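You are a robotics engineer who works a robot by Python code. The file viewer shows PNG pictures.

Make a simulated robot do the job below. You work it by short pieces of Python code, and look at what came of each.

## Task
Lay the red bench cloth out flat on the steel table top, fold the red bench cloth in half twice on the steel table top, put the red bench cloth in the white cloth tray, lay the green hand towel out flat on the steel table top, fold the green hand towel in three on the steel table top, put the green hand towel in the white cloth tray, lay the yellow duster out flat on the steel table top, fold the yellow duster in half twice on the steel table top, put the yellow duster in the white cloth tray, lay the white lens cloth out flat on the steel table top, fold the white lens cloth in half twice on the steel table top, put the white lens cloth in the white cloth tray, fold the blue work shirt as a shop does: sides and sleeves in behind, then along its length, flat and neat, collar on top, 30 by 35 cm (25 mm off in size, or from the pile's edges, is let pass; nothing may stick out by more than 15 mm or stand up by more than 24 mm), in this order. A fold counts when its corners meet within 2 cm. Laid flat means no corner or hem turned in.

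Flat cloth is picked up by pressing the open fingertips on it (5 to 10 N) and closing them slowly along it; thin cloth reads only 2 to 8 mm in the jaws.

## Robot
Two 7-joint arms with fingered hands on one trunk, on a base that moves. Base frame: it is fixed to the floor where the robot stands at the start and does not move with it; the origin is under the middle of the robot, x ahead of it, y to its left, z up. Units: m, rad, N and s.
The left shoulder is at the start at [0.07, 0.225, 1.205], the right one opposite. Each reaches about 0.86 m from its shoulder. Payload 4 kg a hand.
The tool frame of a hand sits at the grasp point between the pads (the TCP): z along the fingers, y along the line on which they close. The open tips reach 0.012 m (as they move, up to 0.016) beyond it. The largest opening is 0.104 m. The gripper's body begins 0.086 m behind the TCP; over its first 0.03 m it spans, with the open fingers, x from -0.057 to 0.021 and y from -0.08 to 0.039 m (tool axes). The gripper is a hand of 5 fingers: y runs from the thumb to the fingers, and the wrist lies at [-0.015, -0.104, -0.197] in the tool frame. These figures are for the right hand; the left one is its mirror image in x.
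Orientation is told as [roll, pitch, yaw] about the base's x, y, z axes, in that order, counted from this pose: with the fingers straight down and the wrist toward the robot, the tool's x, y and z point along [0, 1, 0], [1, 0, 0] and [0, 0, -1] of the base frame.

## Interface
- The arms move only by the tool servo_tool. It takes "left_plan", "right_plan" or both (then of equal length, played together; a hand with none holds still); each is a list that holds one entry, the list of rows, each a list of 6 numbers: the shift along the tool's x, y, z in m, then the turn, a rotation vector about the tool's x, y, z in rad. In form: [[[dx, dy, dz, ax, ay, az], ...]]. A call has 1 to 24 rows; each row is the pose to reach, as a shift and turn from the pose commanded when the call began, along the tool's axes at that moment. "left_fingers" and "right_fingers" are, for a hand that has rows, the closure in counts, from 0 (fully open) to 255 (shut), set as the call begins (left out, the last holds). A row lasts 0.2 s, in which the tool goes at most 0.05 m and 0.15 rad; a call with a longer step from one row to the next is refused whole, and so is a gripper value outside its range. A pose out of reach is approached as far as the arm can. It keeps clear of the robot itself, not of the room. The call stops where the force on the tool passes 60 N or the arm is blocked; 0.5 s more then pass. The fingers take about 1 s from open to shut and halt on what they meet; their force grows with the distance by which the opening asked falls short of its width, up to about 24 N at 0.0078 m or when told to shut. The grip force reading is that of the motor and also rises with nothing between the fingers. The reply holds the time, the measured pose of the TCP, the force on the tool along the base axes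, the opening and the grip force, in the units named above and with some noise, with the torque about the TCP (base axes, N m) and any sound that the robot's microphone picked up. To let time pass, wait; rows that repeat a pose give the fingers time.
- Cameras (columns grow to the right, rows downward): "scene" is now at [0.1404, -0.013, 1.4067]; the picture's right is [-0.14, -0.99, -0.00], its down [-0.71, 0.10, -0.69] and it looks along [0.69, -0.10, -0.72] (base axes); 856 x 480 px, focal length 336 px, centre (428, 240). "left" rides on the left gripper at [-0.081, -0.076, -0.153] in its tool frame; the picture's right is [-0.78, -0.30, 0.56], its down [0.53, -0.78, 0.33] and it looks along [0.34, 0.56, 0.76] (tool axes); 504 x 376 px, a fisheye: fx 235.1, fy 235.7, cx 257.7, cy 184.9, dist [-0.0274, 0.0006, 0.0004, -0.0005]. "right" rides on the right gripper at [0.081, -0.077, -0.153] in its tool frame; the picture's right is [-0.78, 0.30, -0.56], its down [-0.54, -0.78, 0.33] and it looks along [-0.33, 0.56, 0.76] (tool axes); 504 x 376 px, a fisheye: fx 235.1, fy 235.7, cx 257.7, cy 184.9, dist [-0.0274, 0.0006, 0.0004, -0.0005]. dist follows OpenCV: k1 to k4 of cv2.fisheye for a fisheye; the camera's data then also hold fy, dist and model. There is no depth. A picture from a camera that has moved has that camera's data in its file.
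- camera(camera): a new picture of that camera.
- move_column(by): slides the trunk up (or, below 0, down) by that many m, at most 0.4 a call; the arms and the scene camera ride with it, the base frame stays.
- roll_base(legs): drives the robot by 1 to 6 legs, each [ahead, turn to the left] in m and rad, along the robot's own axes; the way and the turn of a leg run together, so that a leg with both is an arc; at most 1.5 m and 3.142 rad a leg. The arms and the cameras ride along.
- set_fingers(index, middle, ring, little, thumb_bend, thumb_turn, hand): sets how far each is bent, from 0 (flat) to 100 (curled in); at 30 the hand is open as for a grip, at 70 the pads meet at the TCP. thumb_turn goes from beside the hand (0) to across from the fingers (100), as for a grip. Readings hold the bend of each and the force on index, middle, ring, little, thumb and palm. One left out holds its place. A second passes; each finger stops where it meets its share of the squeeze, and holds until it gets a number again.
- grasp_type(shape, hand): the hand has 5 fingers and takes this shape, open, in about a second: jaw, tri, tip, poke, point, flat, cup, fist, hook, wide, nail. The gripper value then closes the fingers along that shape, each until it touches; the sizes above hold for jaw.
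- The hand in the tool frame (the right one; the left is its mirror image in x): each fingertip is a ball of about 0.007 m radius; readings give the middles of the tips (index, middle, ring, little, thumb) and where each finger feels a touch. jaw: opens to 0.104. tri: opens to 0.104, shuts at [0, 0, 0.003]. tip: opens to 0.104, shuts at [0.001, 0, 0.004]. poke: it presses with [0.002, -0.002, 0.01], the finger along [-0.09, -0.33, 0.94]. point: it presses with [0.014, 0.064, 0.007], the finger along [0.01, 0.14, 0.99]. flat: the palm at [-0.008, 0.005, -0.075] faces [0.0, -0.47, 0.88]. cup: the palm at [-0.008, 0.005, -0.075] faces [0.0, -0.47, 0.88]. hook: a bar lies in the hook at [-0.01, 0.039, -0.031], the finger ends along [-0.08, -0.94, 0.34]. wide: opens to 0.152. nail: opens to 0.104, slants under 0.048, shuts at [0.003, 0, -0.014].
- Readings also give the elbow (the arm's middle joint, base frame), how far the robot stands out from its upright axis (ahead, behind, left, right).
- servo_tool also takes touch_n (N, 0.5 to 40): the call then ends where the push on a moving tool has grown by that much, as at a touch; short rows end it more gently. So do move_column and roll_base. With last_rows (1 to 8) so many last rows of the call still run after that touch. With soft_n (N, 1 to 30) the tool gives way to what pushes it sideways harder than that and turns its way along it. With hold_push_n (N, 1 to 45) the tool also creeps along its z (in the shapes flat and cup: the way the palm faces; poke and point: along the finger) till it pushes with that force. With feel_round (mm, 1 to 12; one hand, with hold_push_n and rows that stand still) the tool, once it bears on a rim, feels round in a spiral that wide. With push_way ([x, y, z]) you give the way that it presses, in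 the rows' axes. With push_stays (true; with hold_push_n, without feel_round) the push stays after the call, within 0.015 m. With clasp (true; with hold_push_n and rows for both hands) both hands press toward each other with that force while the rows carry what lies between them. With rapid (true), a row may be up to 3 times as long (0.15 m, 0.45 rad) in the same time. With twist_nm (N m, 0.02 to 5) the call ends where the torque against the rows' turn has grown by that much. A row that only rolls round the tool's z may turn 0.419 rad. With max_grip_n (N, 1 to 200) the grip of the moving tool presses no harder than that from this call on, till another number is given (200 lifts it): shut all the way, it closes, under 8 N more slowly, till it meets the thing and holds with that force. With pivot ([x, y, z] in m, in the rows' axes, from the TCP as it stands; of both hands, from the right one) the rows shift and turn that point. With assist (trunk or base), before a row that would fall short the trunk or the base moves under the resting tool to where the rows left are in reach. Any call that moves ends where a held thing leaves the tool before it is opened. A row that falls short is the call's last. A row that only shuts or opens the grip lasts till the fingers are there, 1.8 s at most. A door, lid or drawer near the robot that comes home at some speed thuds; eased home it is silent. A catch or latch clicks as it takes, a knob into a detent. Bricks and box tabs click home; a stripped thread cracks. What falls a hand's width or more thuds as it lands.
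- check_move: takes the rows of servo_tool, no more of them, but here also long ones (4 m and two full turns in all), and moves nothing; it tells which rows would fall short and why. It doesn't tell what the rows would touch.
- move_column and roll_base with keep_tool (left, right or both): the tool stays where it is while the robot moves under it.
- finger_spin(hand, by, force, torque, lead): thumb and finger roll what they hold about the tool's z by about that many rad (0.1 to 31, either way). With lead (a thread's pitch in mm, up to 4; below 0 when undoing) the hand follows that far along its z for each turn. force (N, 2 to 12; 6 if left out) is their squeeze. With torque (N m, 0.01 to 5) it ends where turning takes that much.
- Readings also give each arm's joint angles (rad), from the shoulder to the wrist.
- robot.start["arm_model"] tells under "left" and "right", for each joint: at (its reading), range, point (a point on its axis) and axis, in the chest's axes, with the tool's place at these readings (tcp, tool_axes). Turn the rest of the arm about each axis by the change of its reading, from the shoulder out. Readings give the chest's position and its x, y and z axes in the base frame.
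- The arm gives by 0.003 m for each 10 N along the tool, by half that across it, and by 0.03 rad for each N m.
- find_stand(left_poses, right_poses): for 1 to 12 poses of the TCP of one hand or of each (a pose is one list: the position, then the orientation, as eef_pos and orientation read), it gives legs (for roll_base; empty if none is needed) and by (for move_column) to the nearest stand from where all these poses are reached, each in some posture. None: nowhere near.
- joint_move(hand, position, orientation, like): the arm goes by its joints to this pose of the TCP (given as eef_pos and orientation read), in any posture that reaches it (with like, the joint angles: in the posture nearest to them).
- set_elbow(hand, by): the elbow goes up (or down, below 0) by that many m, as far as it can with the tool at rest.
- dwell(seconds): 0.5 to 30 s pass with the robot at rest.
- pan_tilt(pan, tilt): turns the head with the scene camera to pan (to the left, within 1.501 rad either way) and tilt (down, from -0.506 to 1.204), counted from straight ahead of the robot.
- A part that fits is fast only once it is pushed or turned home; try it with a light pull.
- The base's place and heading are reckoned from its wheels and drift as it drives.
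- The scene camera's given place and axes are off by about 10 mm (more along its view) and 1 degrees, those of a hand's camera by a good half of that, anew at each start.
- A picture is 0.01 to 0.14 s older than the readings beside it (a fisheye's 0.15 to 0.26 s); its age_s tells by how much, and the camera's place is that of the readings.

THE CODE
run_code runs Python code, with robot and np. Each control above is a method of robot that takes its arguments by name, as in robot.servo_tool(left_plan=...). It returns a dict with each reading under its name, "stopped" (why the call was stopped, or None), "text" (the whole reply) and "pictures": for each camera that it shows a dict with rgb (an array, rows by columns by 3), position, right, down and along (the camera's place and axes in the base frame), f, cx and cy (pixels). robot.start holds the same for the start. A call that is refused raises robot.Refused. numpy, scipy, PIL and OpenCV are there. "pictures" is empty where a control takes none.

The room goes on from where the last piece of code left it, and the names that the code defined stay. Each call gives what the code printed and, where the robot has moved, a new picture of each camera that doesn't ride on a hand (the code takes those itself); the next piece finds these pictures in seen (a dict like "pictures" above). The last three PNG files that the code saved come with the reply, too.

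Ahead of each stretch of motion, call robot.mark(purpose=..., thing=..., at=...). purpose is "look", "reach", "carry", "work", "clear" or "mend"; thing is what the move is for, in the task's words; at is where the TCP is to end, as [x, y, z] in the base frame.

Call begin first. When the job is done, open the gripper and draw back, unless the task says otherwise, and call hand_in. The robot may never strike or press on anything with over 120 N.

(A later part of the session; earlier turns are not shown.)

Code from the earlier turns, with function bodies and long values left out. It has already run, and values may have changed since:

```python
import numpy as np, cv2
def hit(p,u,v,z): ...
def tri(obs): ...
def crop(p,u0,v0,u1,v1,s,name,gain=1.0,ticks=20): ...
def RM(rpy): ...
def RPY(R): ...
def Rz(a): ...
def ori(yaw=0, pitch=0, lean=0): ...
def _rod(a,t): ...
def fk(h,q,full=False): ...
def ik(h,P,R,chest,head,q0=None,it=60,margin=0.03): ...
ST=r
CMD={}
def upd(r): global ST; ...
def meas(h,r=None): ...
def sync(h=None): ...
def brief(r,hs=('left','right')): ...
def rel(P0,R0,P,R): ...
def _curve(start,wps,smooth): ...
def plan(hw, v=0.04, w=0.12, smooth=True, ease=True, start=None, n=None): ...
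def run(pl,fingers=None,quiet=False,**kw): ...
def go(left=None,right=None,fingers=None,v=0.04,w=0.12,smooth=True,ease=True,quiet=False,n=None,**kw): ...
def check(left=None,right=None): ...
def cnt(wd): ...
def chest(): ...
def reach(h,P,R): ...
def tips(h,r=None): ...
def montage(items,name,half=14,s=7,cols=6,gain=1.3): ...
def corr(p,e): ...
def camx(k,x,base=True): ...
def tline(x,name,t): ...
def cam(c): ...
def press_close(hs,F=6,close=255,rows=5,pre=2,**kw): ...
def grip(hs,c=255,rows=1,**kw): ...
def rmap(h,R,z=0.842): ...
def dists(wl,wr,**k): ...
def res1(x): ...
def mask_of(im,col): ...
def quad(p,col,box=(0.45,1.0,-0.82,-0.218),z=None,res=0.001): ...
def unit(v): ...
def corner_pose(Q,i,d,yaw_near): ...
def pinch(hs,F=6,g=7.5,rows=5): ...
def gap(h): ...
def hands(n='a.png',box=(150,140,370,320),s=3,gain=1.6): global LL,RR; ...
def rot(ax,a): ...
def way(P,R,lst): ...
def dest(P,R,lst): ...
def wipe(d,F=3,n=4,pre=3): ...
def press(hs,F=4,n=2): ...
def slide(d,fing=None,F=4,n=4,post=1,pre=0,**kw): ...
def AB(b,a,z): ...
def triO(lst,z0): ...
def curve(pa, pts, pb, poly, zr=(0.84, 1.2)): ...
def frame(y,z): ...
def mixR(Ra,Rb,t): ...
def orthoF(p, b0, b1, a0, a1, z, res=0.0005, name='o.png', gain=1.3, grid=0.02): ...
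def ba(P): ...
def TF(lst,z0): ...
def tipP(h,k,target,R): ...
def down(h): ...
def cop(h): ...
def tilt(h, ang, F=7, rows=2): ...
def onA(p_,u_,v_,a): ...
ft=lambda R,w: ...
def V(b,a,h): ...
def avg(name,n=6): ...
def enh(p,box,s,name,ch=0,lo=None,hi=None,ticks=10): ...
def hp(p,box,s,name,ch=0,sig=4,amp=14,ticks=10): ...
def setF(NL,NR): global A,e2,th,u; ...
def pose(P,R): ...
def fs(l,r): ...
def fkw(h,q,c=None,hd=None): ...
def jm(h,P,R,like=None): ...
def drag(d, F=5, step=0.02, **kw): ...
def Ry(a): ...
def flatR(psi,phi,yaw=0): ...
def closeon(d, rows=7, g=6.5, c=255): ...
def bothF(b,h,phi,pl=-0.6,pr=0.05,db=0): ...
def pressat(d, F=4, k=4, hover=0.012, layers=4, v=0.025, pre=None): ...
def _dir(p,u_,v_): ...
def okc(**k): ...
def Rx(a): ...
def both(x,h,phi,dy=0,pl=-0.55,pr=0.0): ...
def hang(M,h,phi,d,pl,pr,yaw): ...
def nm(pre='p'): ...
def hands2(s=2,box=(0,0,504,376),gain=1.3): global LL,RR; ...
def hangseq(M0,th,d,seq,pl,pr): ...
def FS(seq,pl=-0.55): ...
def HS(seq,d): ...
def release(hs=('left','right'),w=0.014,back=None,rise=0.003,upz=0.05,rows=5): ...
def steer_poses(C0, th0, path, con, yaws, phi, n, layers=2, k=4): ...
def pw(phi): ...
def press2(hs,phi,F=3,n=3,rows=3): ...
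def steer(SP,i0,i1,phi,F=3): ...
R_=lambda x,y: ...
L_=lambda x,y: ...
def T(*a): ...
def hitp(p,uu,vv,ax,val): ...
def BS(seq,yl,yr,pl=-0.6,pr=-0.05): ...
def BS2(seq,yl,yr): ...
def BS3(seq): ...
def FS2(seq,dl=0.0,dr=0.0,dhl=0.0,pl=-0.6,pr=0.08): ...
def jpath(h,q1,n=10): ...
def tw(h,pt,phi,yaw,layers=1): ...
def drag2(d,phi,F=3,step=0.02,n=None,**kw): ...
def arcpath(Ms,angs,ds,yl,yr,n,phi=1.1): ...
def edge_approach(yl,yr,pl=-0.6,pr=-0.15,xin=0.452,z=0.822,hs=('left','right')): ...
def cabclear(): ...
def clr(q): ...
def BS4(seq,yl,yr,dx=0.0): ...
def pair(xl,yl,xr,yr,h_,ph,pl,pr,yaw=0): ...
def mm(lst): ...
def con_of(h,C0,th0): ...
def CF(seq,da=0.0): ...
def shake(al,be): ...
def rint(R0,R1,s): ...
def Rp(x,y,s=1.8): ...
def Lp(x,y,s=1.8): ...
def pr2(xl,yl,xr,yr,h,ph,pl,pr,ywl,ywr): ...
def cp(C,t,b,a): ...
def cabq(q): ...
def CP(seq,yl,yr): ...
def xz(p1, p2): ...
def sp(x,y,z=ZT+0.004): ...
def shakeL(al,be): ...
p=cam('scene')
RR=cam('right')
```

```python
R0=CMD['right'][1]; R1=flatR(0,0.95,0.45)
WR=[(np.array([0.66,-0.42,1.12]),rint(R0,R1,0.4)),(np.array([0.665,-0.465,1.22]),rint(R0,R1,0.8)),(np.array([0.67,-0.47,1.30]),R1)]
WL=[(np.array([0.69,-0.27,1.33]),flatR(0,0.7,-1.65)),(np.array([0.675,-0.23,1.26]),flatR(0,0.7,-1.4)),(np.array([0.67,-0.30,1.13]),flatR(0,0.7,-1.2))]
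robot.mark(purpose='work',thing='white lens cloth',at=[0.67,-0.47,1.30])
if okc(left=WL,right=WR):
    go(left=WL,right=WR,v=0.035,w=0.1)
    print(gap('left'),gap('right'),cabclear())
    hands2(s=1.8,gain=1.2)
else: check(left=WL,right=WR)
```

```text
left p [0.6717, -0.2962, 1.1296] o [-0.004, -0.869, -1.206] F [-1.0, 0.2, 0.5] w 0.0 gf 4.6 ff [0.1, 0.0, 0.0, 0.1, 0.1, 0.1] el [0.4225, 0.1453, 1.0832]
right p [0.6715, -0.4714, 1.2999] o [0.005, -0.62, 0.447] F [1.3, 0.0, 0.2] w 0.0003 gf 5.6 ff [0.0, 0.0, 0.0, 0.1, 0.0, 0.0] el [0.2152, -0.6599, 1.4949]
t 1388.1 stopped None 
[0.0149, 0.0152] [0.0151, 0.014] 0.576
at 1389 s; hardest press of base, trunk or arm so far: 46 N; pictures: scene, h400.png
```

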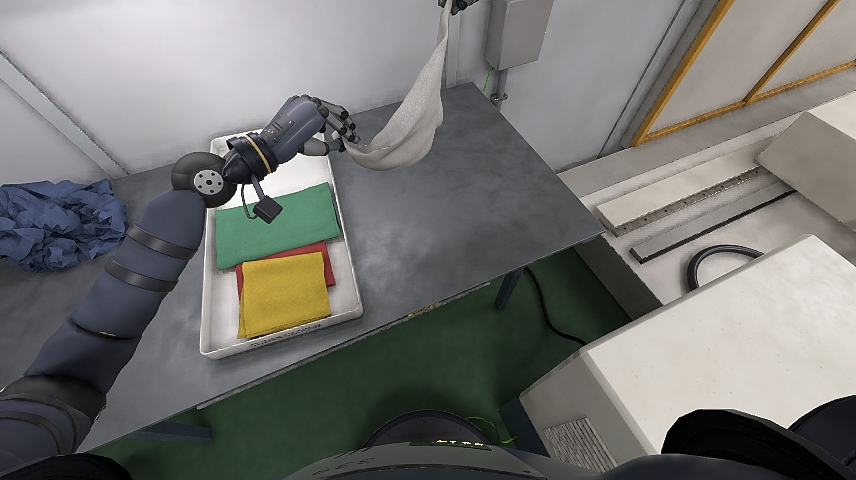

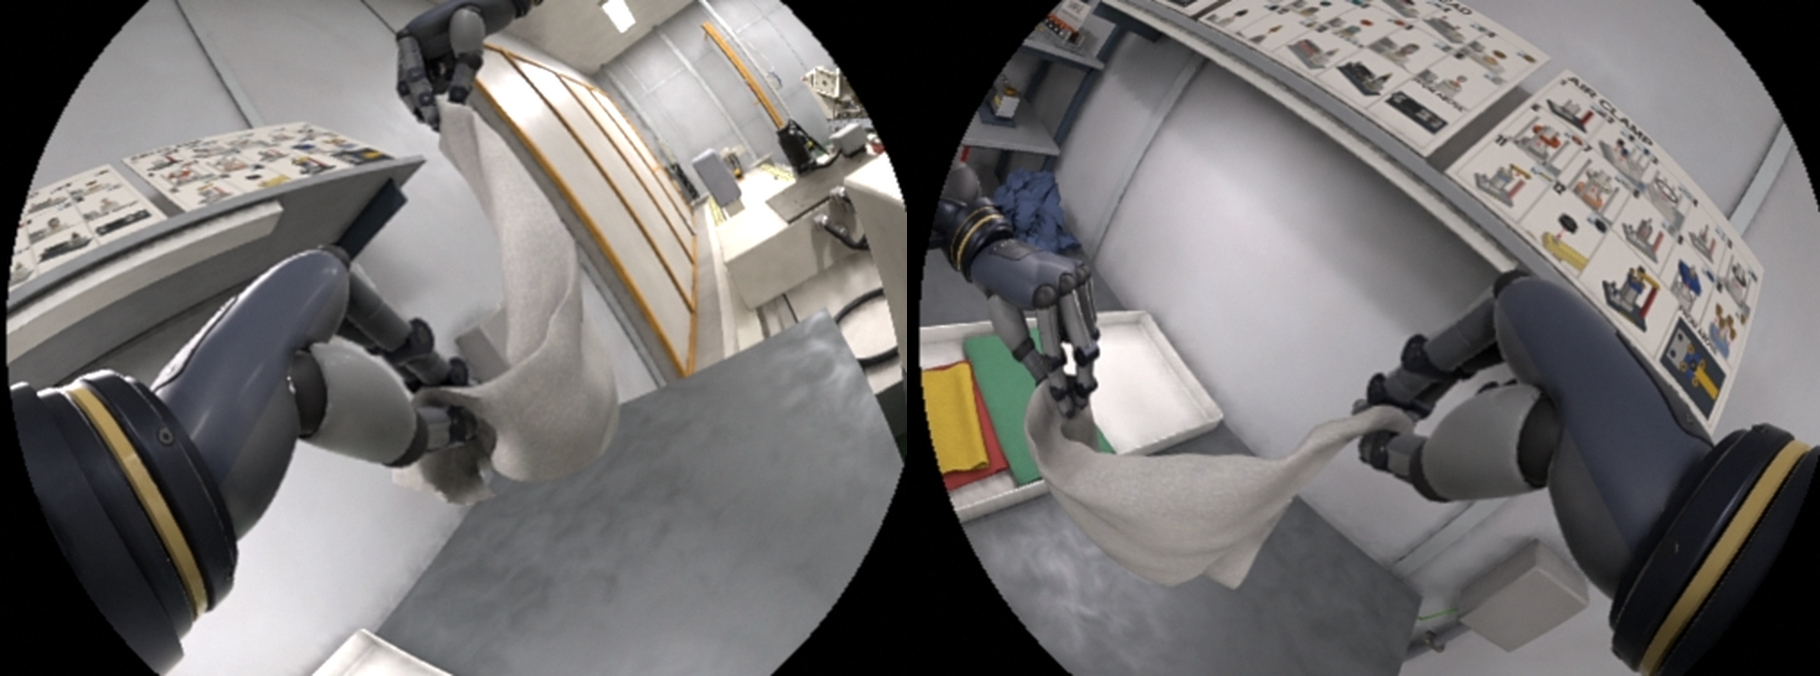

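```python
robot.mark(purpose='clear',thing='white lens cloth',at=[0.64,-0.28,1.10])
WL=[(np.array([0.67,-0.30,1.135]),flatR(0,0.95,-1.2)),(np.array([0.665,-0.275,1.16]),flatR(0,1.1,-1.2))]
go(left=WL,fingers={'left':cnt(0.046)},w=0.07,quiet=True)
hands2(s=1.8,gain=1.2)
```

```text
at 1392 s; hardest press of base, trunk or arm so far: 46 N; pictures: scene, h401.png
```

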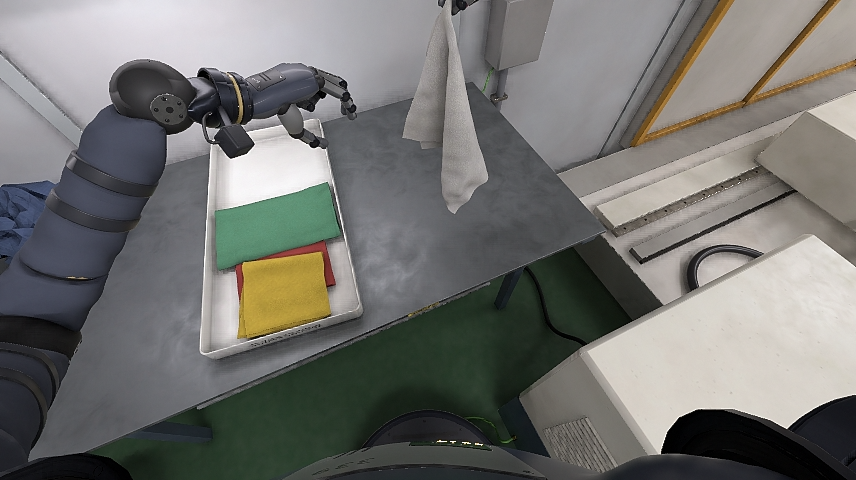

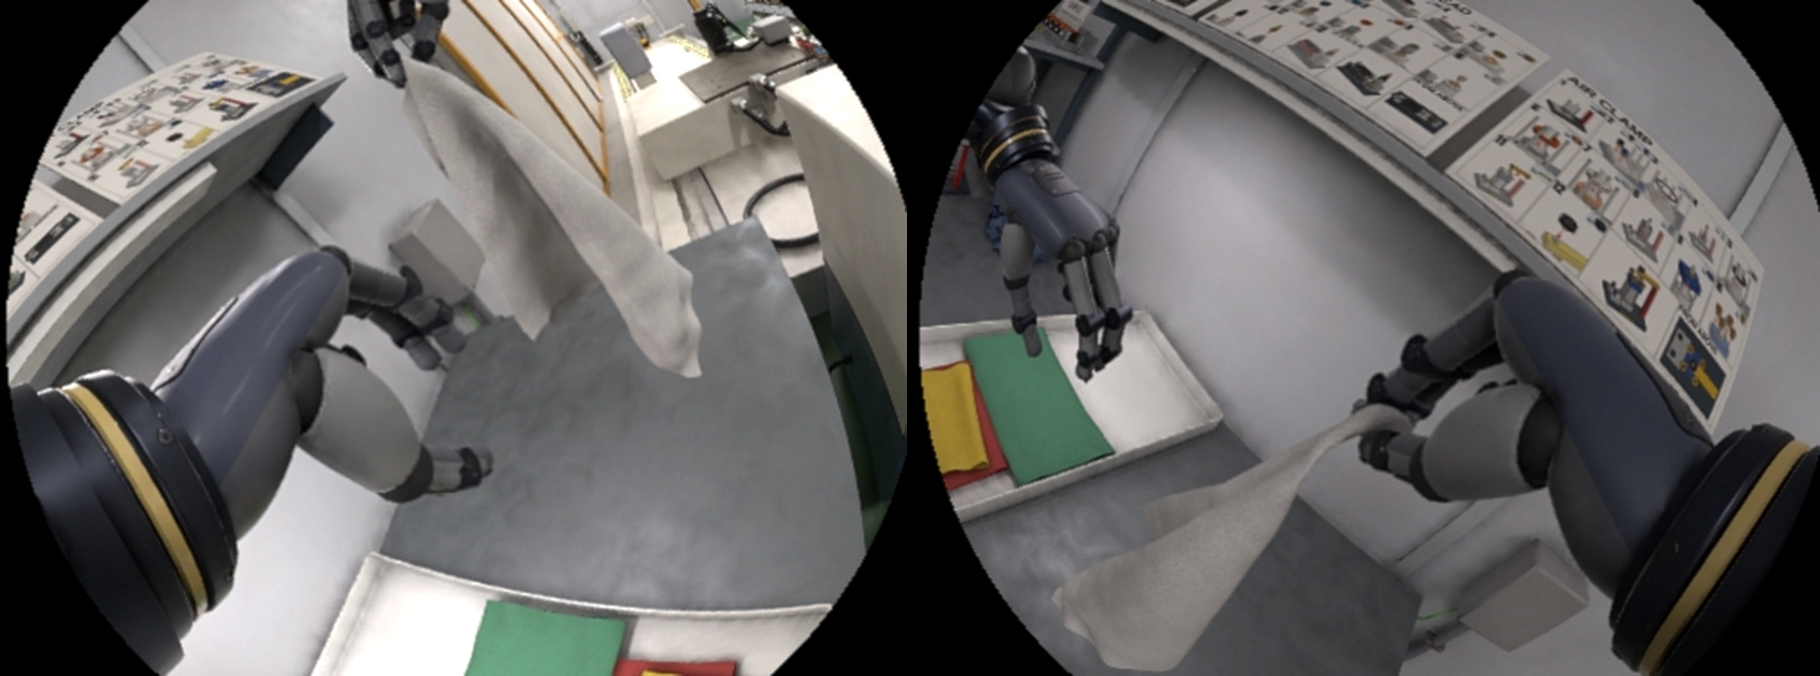

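```python
upd(robot.dwell(seconds=2.0))
p=avg('scene',2);LL=avg('left',2);RR=avg('right',2)
crop(LL,200,20,420,240,5,nm('c'),gain=1.1,ticks=10); crop(p,380,0,520,230,5,nm('c'),gain=1.2,ticks=10); crop(RR,60,200,300,376,5,nm('c'),gain=1.6,ticks=10)
```

```text
at 1399 s; hardest press of base, trunk or arm so far: 46 N; pictures: scene, c402.png, c403.png, c404.png
```

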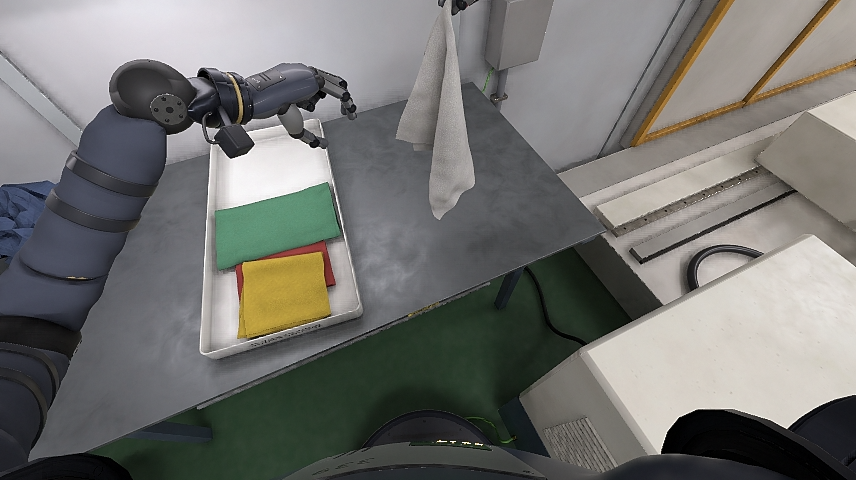

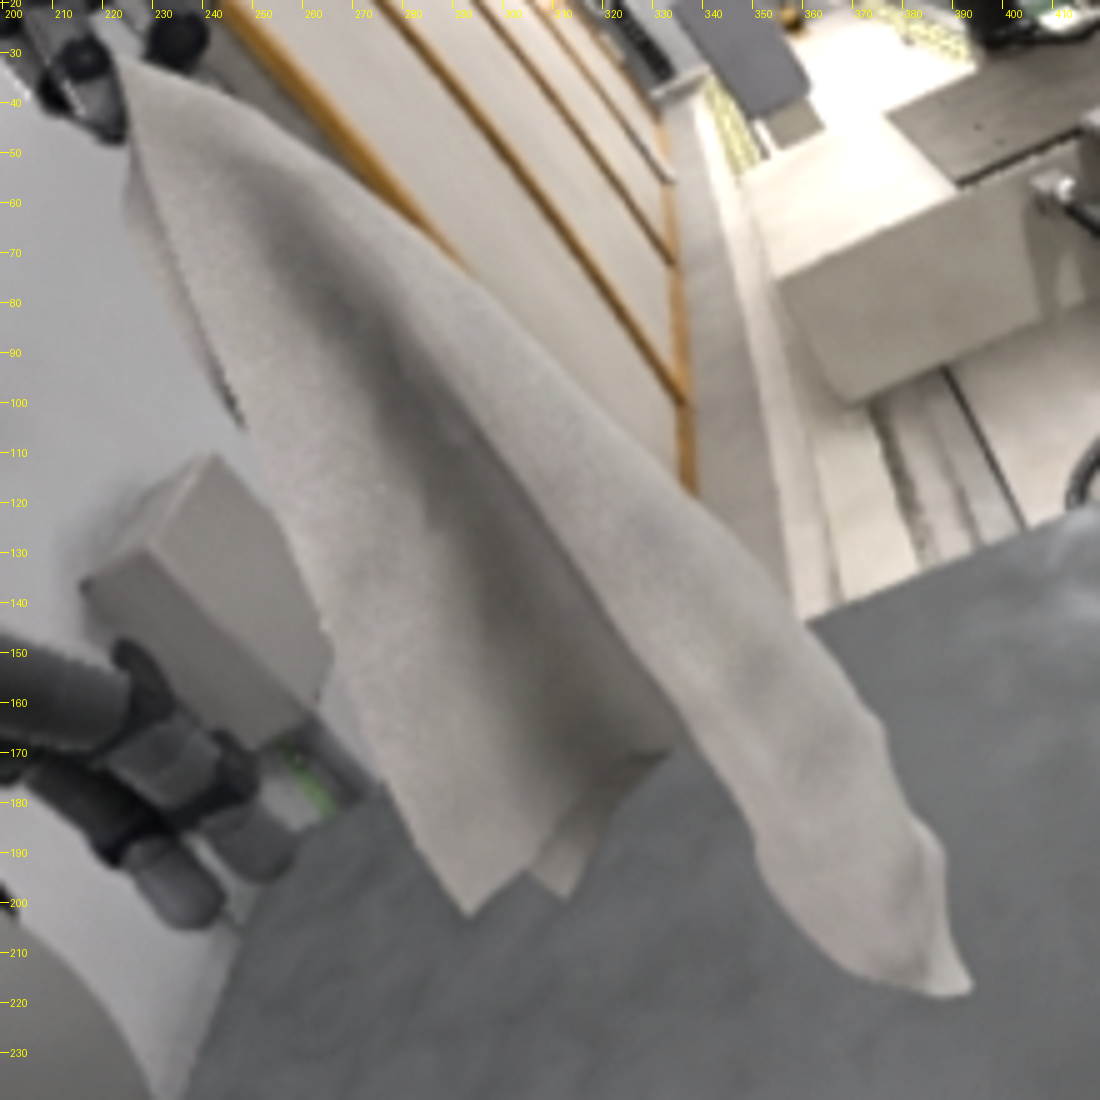

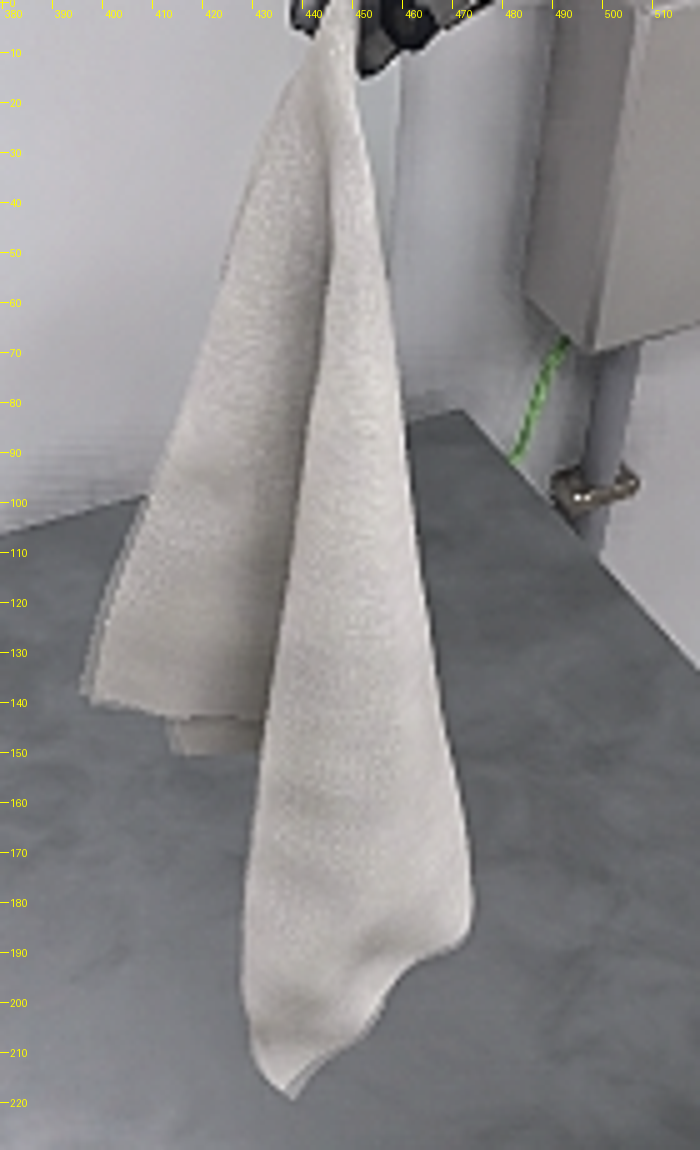

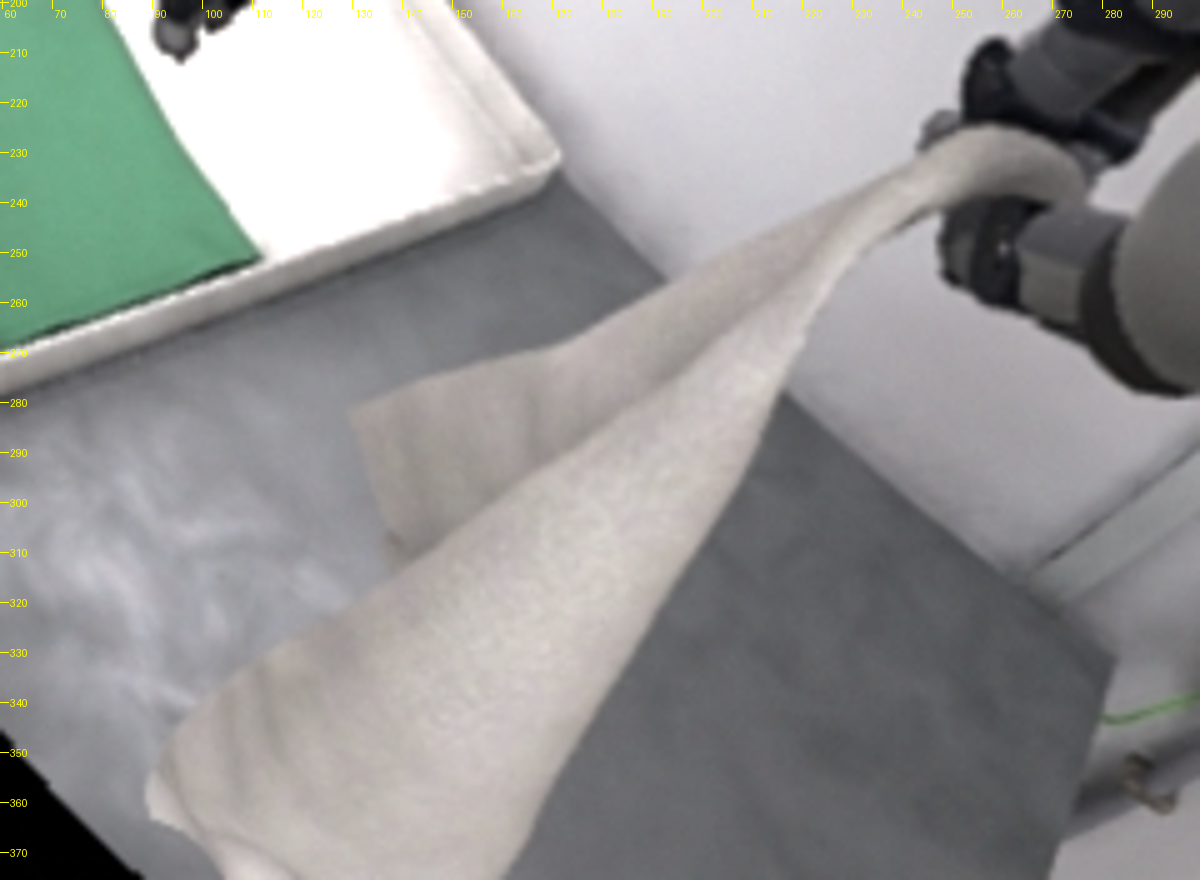

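```python
p=cam('scene');LL=cam('left');RR=cam('right')
crop(LL,250,130,350,220,9,nm('c'),gain=1.1,ticks=10); crop(p,385,90,445,160,10,nm('c'),gain=1.2,ticks=10); crop(RR,110,250,200,330,9,nm('c'),gain=1.6,ticks=10)
print(ST['t'])
```

```text
1398.3
at 1399 s; hardest press of base, trunk or arm so far: 46 N; pictures: c405.png, c406.png, c407.png
```

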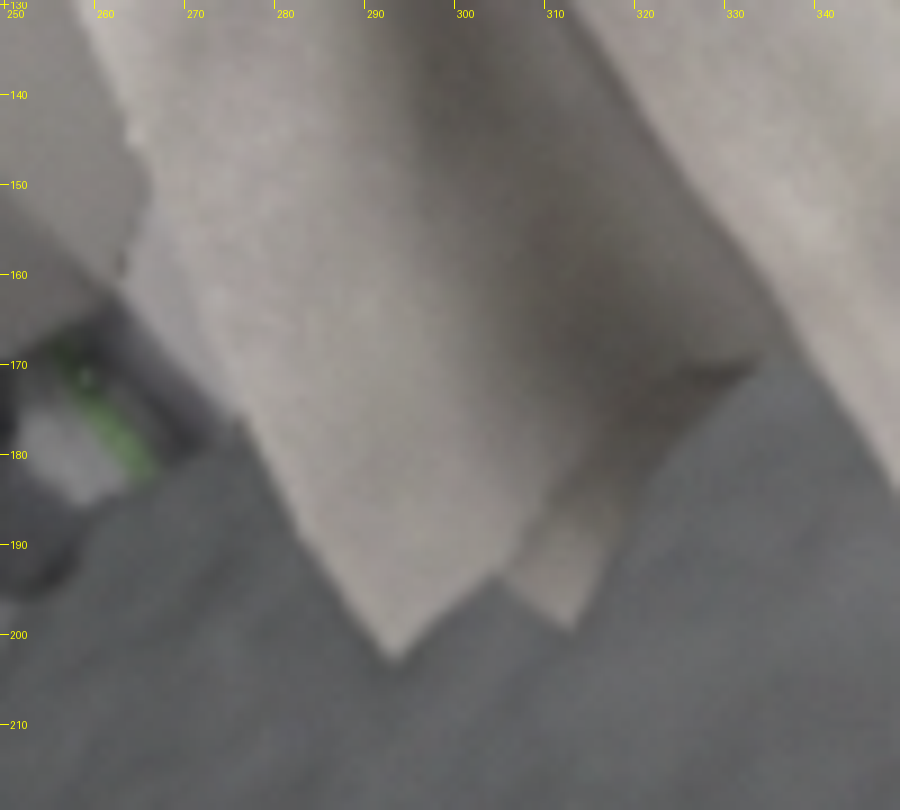

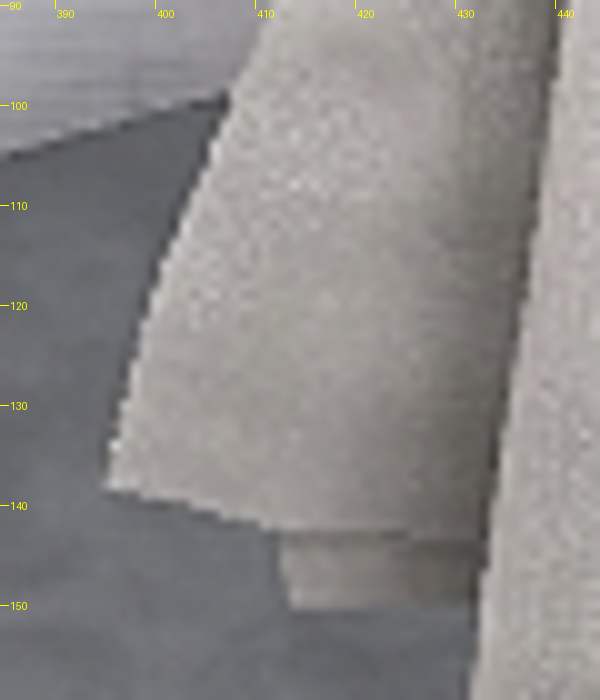

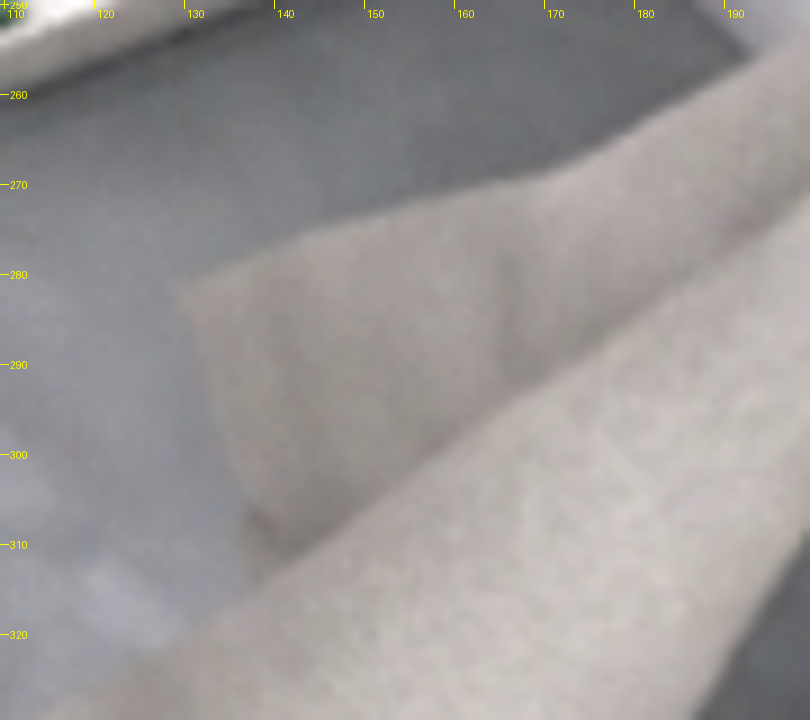

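```python
C2=T((p,395,138.3),(LL,293.3,203.3),(RR,128.5,281))
C4=T((p,413.5,150.5),(LL,313,199.5),(RR,136,306))
Ha=T((p,400,117),(LL,277,177))
Hb=T((p,412,142.3),(LL,308,190))
Hb=T((p,425,143),(LL,318,177))
C3=T((p,438,219),(LL,394,218))
print(np.linalg.norm(C2-CMD['right'][0]),np.linalg.norm(C4-CMD['right'][0]),np.linalg.norm(C3-CMD['right'][0]))
n=np.cross(Ha-C2,Hb-C2);print(n/np.linalg.norm(n))
```

```text
[ 0.7061 -0.3814  1.0688] [0.0012, 0.0008, 0.0005]
[ 0.7002 -0.4149  1.0334] [0.002, 0.002, 0.0038]
[ 0.7095 -0.3974  1.1101] [0.0006, 0.0006]
[ 0.6929 -0.4117  1.0583] [0.0012, 0.0012]
[ 0.6774 -0.4326  1.0597] [0.0023, 0.0023]
[ 0.5939 -0.4235  0.922 ] [0.0015, 0.0015]
0.2502195276508757 0.2739289563501978 0.38835825375696875
[ 0.8643 -0.4421 -0.2401]
at 1399 s; hardest press of base, trunk or arm so far: 46 N; pictures: none, as the robot has not moved
```

```python
PRh=np.array([0.68,-0.47,1.30]); dy=0.7
Cexp=PRh+Rz(dy)@(C2-CMD['right'][0]); print(Cexp)
RLs=shakeL(1.3,0.15)
PLp=Cexp+np.array([0,0,0.01])-RLs[:,2]*0.075
WL=[(np.array([0.64,-0.275,1.12]),rint(CMD['left'][1],RLs,0.55)),(PLp,RLs)]
WR=[(PRh,flatR(0,0.95,0.45+dy*0.55)),(PRh,flatR(0,0.95,0.45+dy))]
robot.mark(purpose='reach',thing='white lens cloth corner',at=[float(x) for x in Cexp])
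if okc(left=WL+[(Cexp+RLs[:,2]*0.02,RLs)],right=WR+WR[-1:]):
    go(left=WL,right=WR,w=0.1)
    upd(robot.dwell(seconds=1.5))
    import time; time.sleep(3)
    p=cam('scene');LL=cam('left');RR=cam('right')
    crop(LL,200,100,400,300,5,nm('c'),gain=1.1,ticks=10); crop(p,340,70,460,200,7,nm('c'),gain=1.2,ticks=10); crop(RR,90,220,230,340,7,nm('c'),gain=1.6,ticks=10)
else: check(left=WL,right=WR)
```

```text
[ 0.6506 -0.379   1.0688]
left p [0.6305, -0.3059, 1.0925] o [-1.416, 0.003, 0.265] F [1.2, 1.0, -0.9] w 0.0449 gf 0.0 ff [0.0, 0.0, 0.0, 0.1, 0.0, 0.0] el [0.2373, 0.0127, 0.994]
right p [0.6804, -0.473, 1.299] o [0.003, -0.627, 1.15] F [0.9, -0.1, 0.1] w 0.0003 gf 5.6 ff [0.0, 0.1, 0.1, 0.0, 0.1, 0.1] el [0.3045, -0.6336, 1.4256]
t 1403.8 stopped None
at 1406 s; hardest press of base, trunk or arm so far: 46 N; pictures: scene, c408.png, c409.png, c410.png
```

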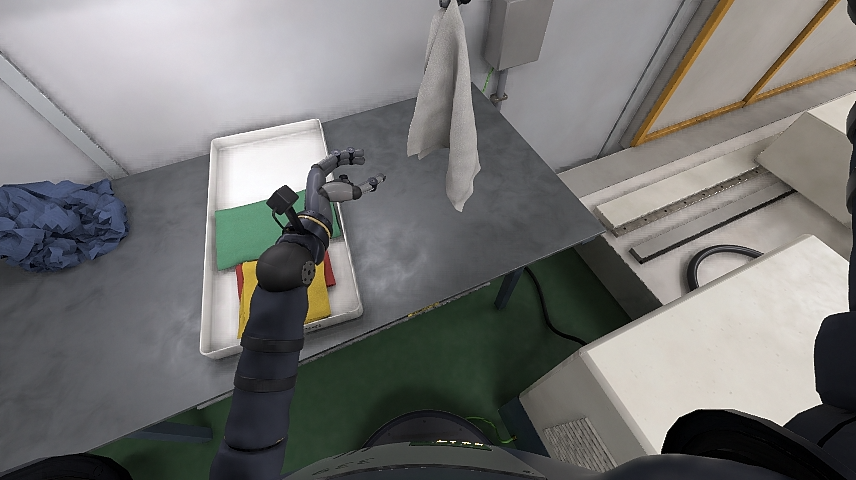

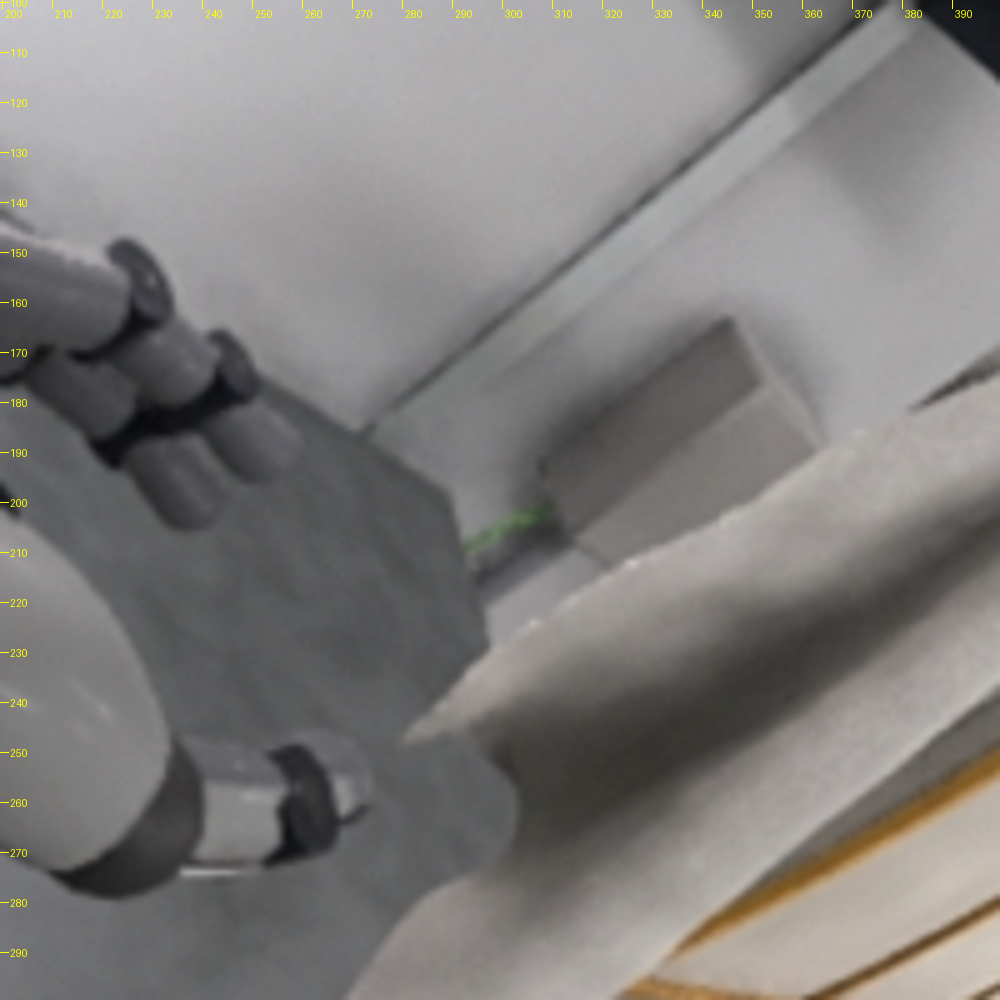

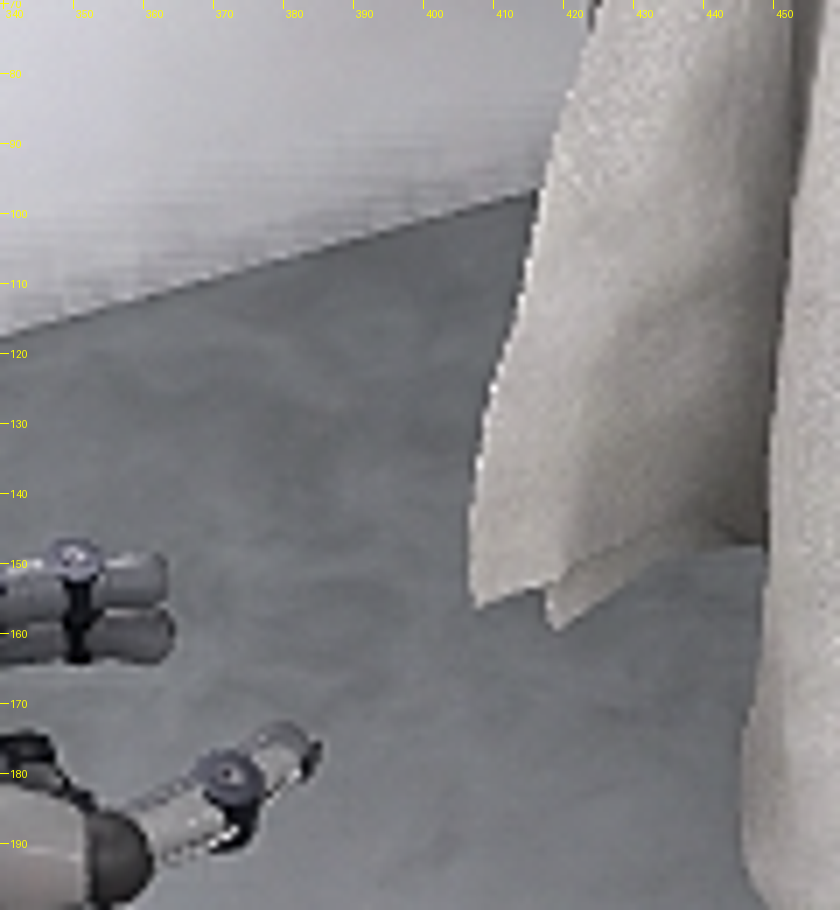

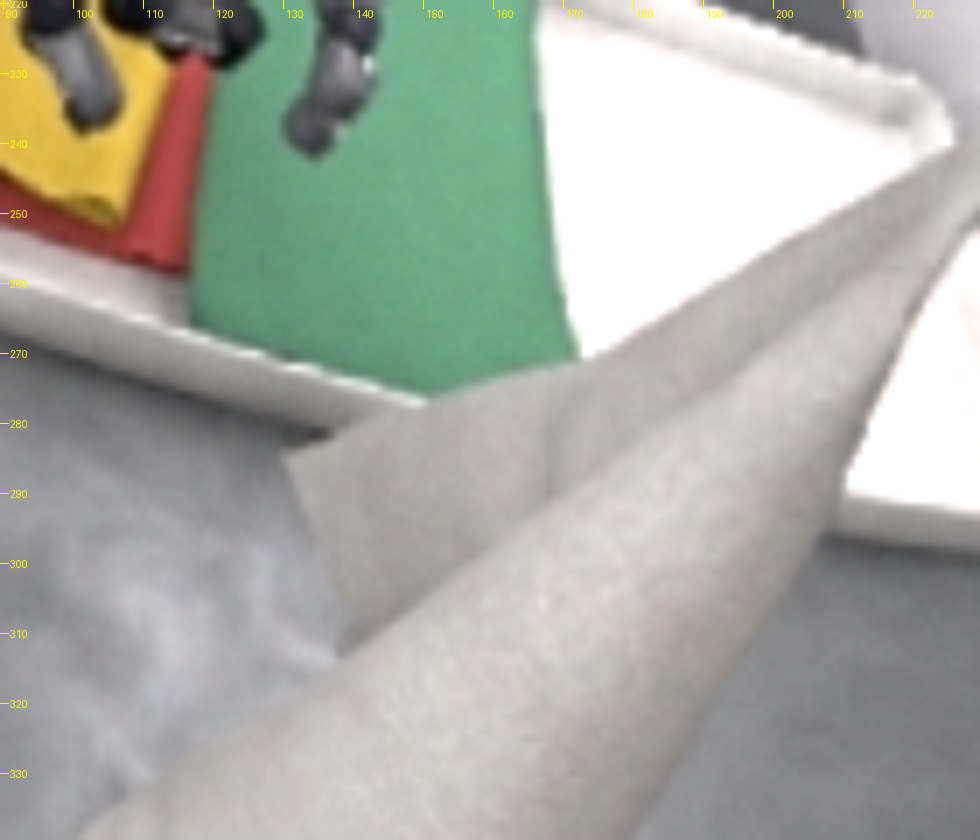

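```python
C2=T((p,407.7,156.5),(LL,279.5,248.5),(RR,130.3,284.5))
Ha=T((p,407.5,135),(LL,304,226))
Hb=T((p,420,151.5),(LL,292,246),(RR,134.5,297))
Hb2=T((p,432,145),(RR,139,308))
n=np.cross(Ha-C2,Hb-C2);print(n/np.linalg.norm(n))
b=(Ha-C2)/np.linalg.norm(Ha-C2)+(Hb-C2)/np.linalg.norm(Hb-C2); b/=np.linalg.norm(b); print(b)
RLs=shakeL(1.2,0.15)
Pp=C2+b*0.022-RLs[:,2]*0.003; print(Pp)
go(left=[(Pp-RLs[:,2]*0.04,RLs),(Pp,RLs)],v=0.025)
p=cam('scene');LL=cam('left');RR=cam('right')
crop(LL,190,150,350,310,5,nm('c'),gain=1.1,ticks=10); crop(p,370,110,460,200,9,nm('c'),gain=1.2,ticks=10); crop(RR,90,240,190,330,8,nm('c'),gain=1.6,ticks=10)
```

```text
[ 0.653  -0.3853  1.0606] [0.0053, 0.0071, 0.003]
[ 0.6718 -0.3982  1.0914] [0.006, 0.006]
[ 0.6582 -0.409   1.0622] [0.0055, 0.0046, 0.0033]
[ 0.6545 -0.4343  1.0791] [0.0035, 0.0035]
[ 0.871   0.1603 -0.4644]
[ 0.4086 -0.7612  0.5036]
[ 0.6609 -0.3992  1.0722]
left p [0.6574, -0.398, 1.0736] o [-1.419, 0.001, 0.361] F [-0.5, -0.2, -0.4] w 0.0449 gf 0.2 ff [0.0, 0.0, 0.1, 0.0, 0.1, 0.0] el [0.3622, 0.0266, 1.0192]
t 1408.7 stopped None
at 1409 s; hardest press of base, trunk or arm so far: 46 N; pictures: scene, c411.png, c412.png, c413.png
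```

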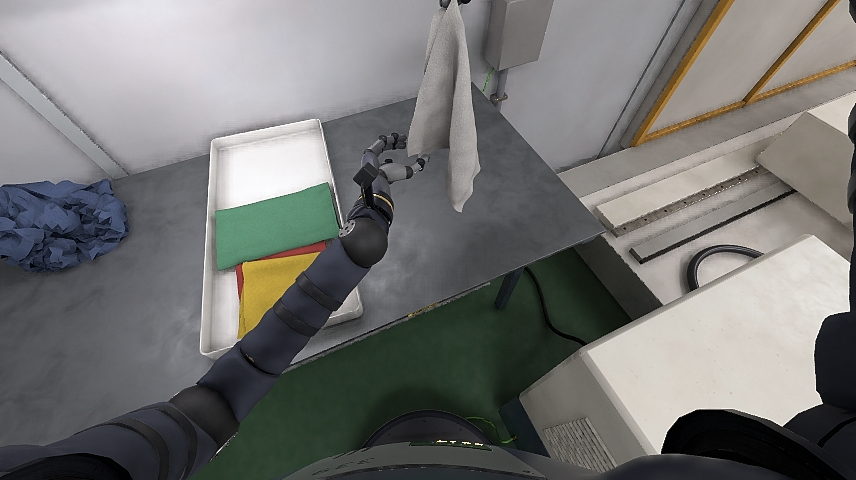

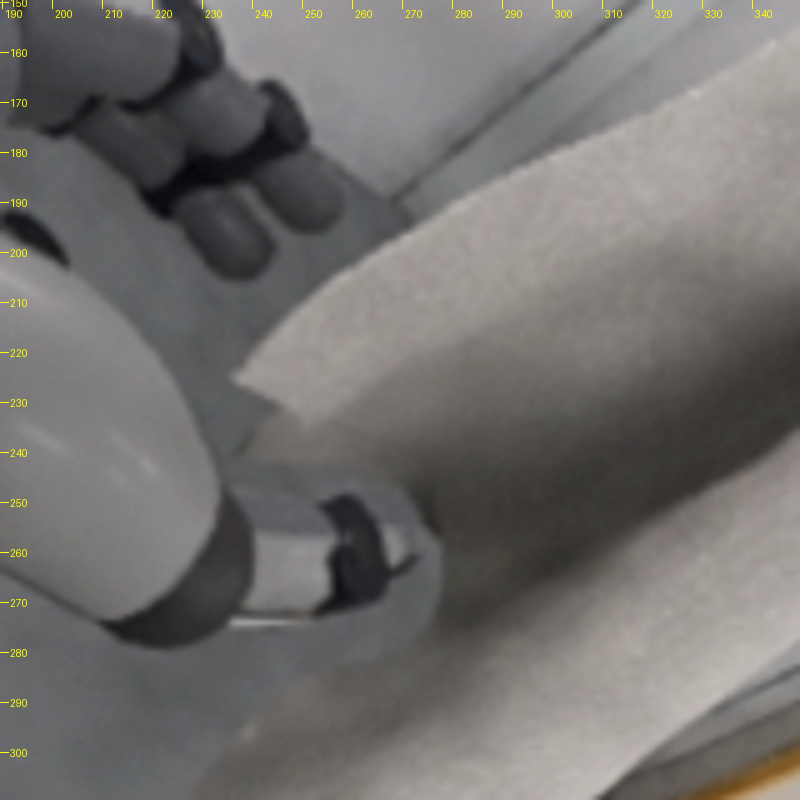

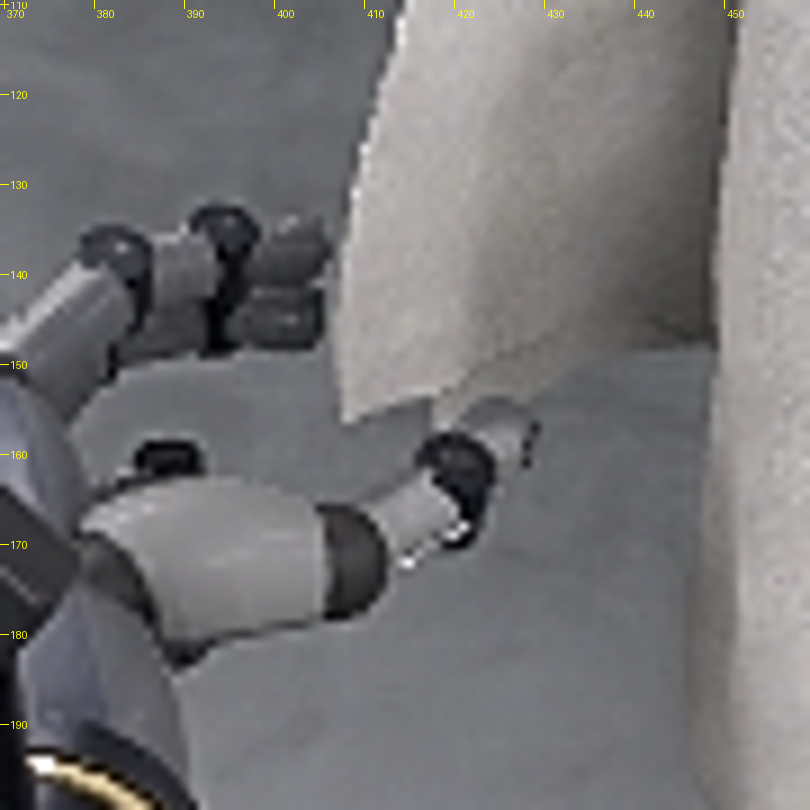

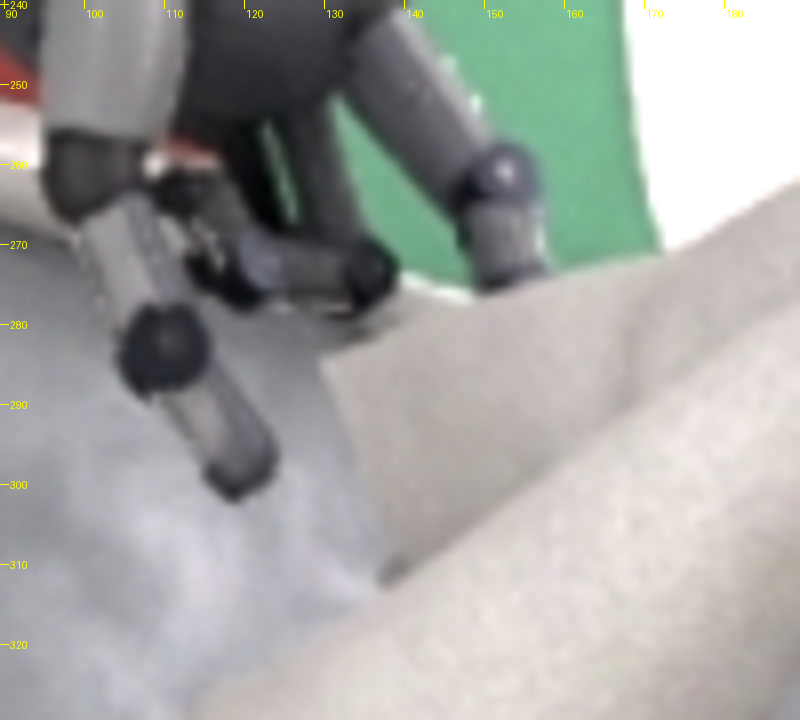

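```python
print(T((p,419,159.5),(LL,236,242)))
closeon({'left':[Pp+np.array([0,0,0.001])]},rows=8,g=5.5)
p=cam('scene');LL=cam('left');RR=cam('right')
crop(LL,190,150,350,310,5,nm('c'),gain=1.1,ticks=10); crop(p,370,110,460,200,9,nm('c'),gain=1.2,ticks=10); crop(RR,90,240,190,330,8,nm('c'),gain=1.6,ticks=10)
```

```text
[ 0.672  -0.4171  1.0288] [0.002, 0.002]
[ 0.672  -0.4171  1.0288]
left p [0.6605, -0.3977, 1.0734] o [-1.419, 0.001, 0.362] F [-0.6, 0.1, -0.9] w 0.0 gf 5.6 ff [0.0, 0.1, 0.1, 0.1, 0.0, 0.1] el [0.3617, 0.024, 1.0164]
t 1412.6 stopped None 
left gap [0.0137, 0.0159]
at 1413 s; hardest press of base, trunk or arm so far: 46 N; pictures: scene, c414.png, c415.png, c416.png
```

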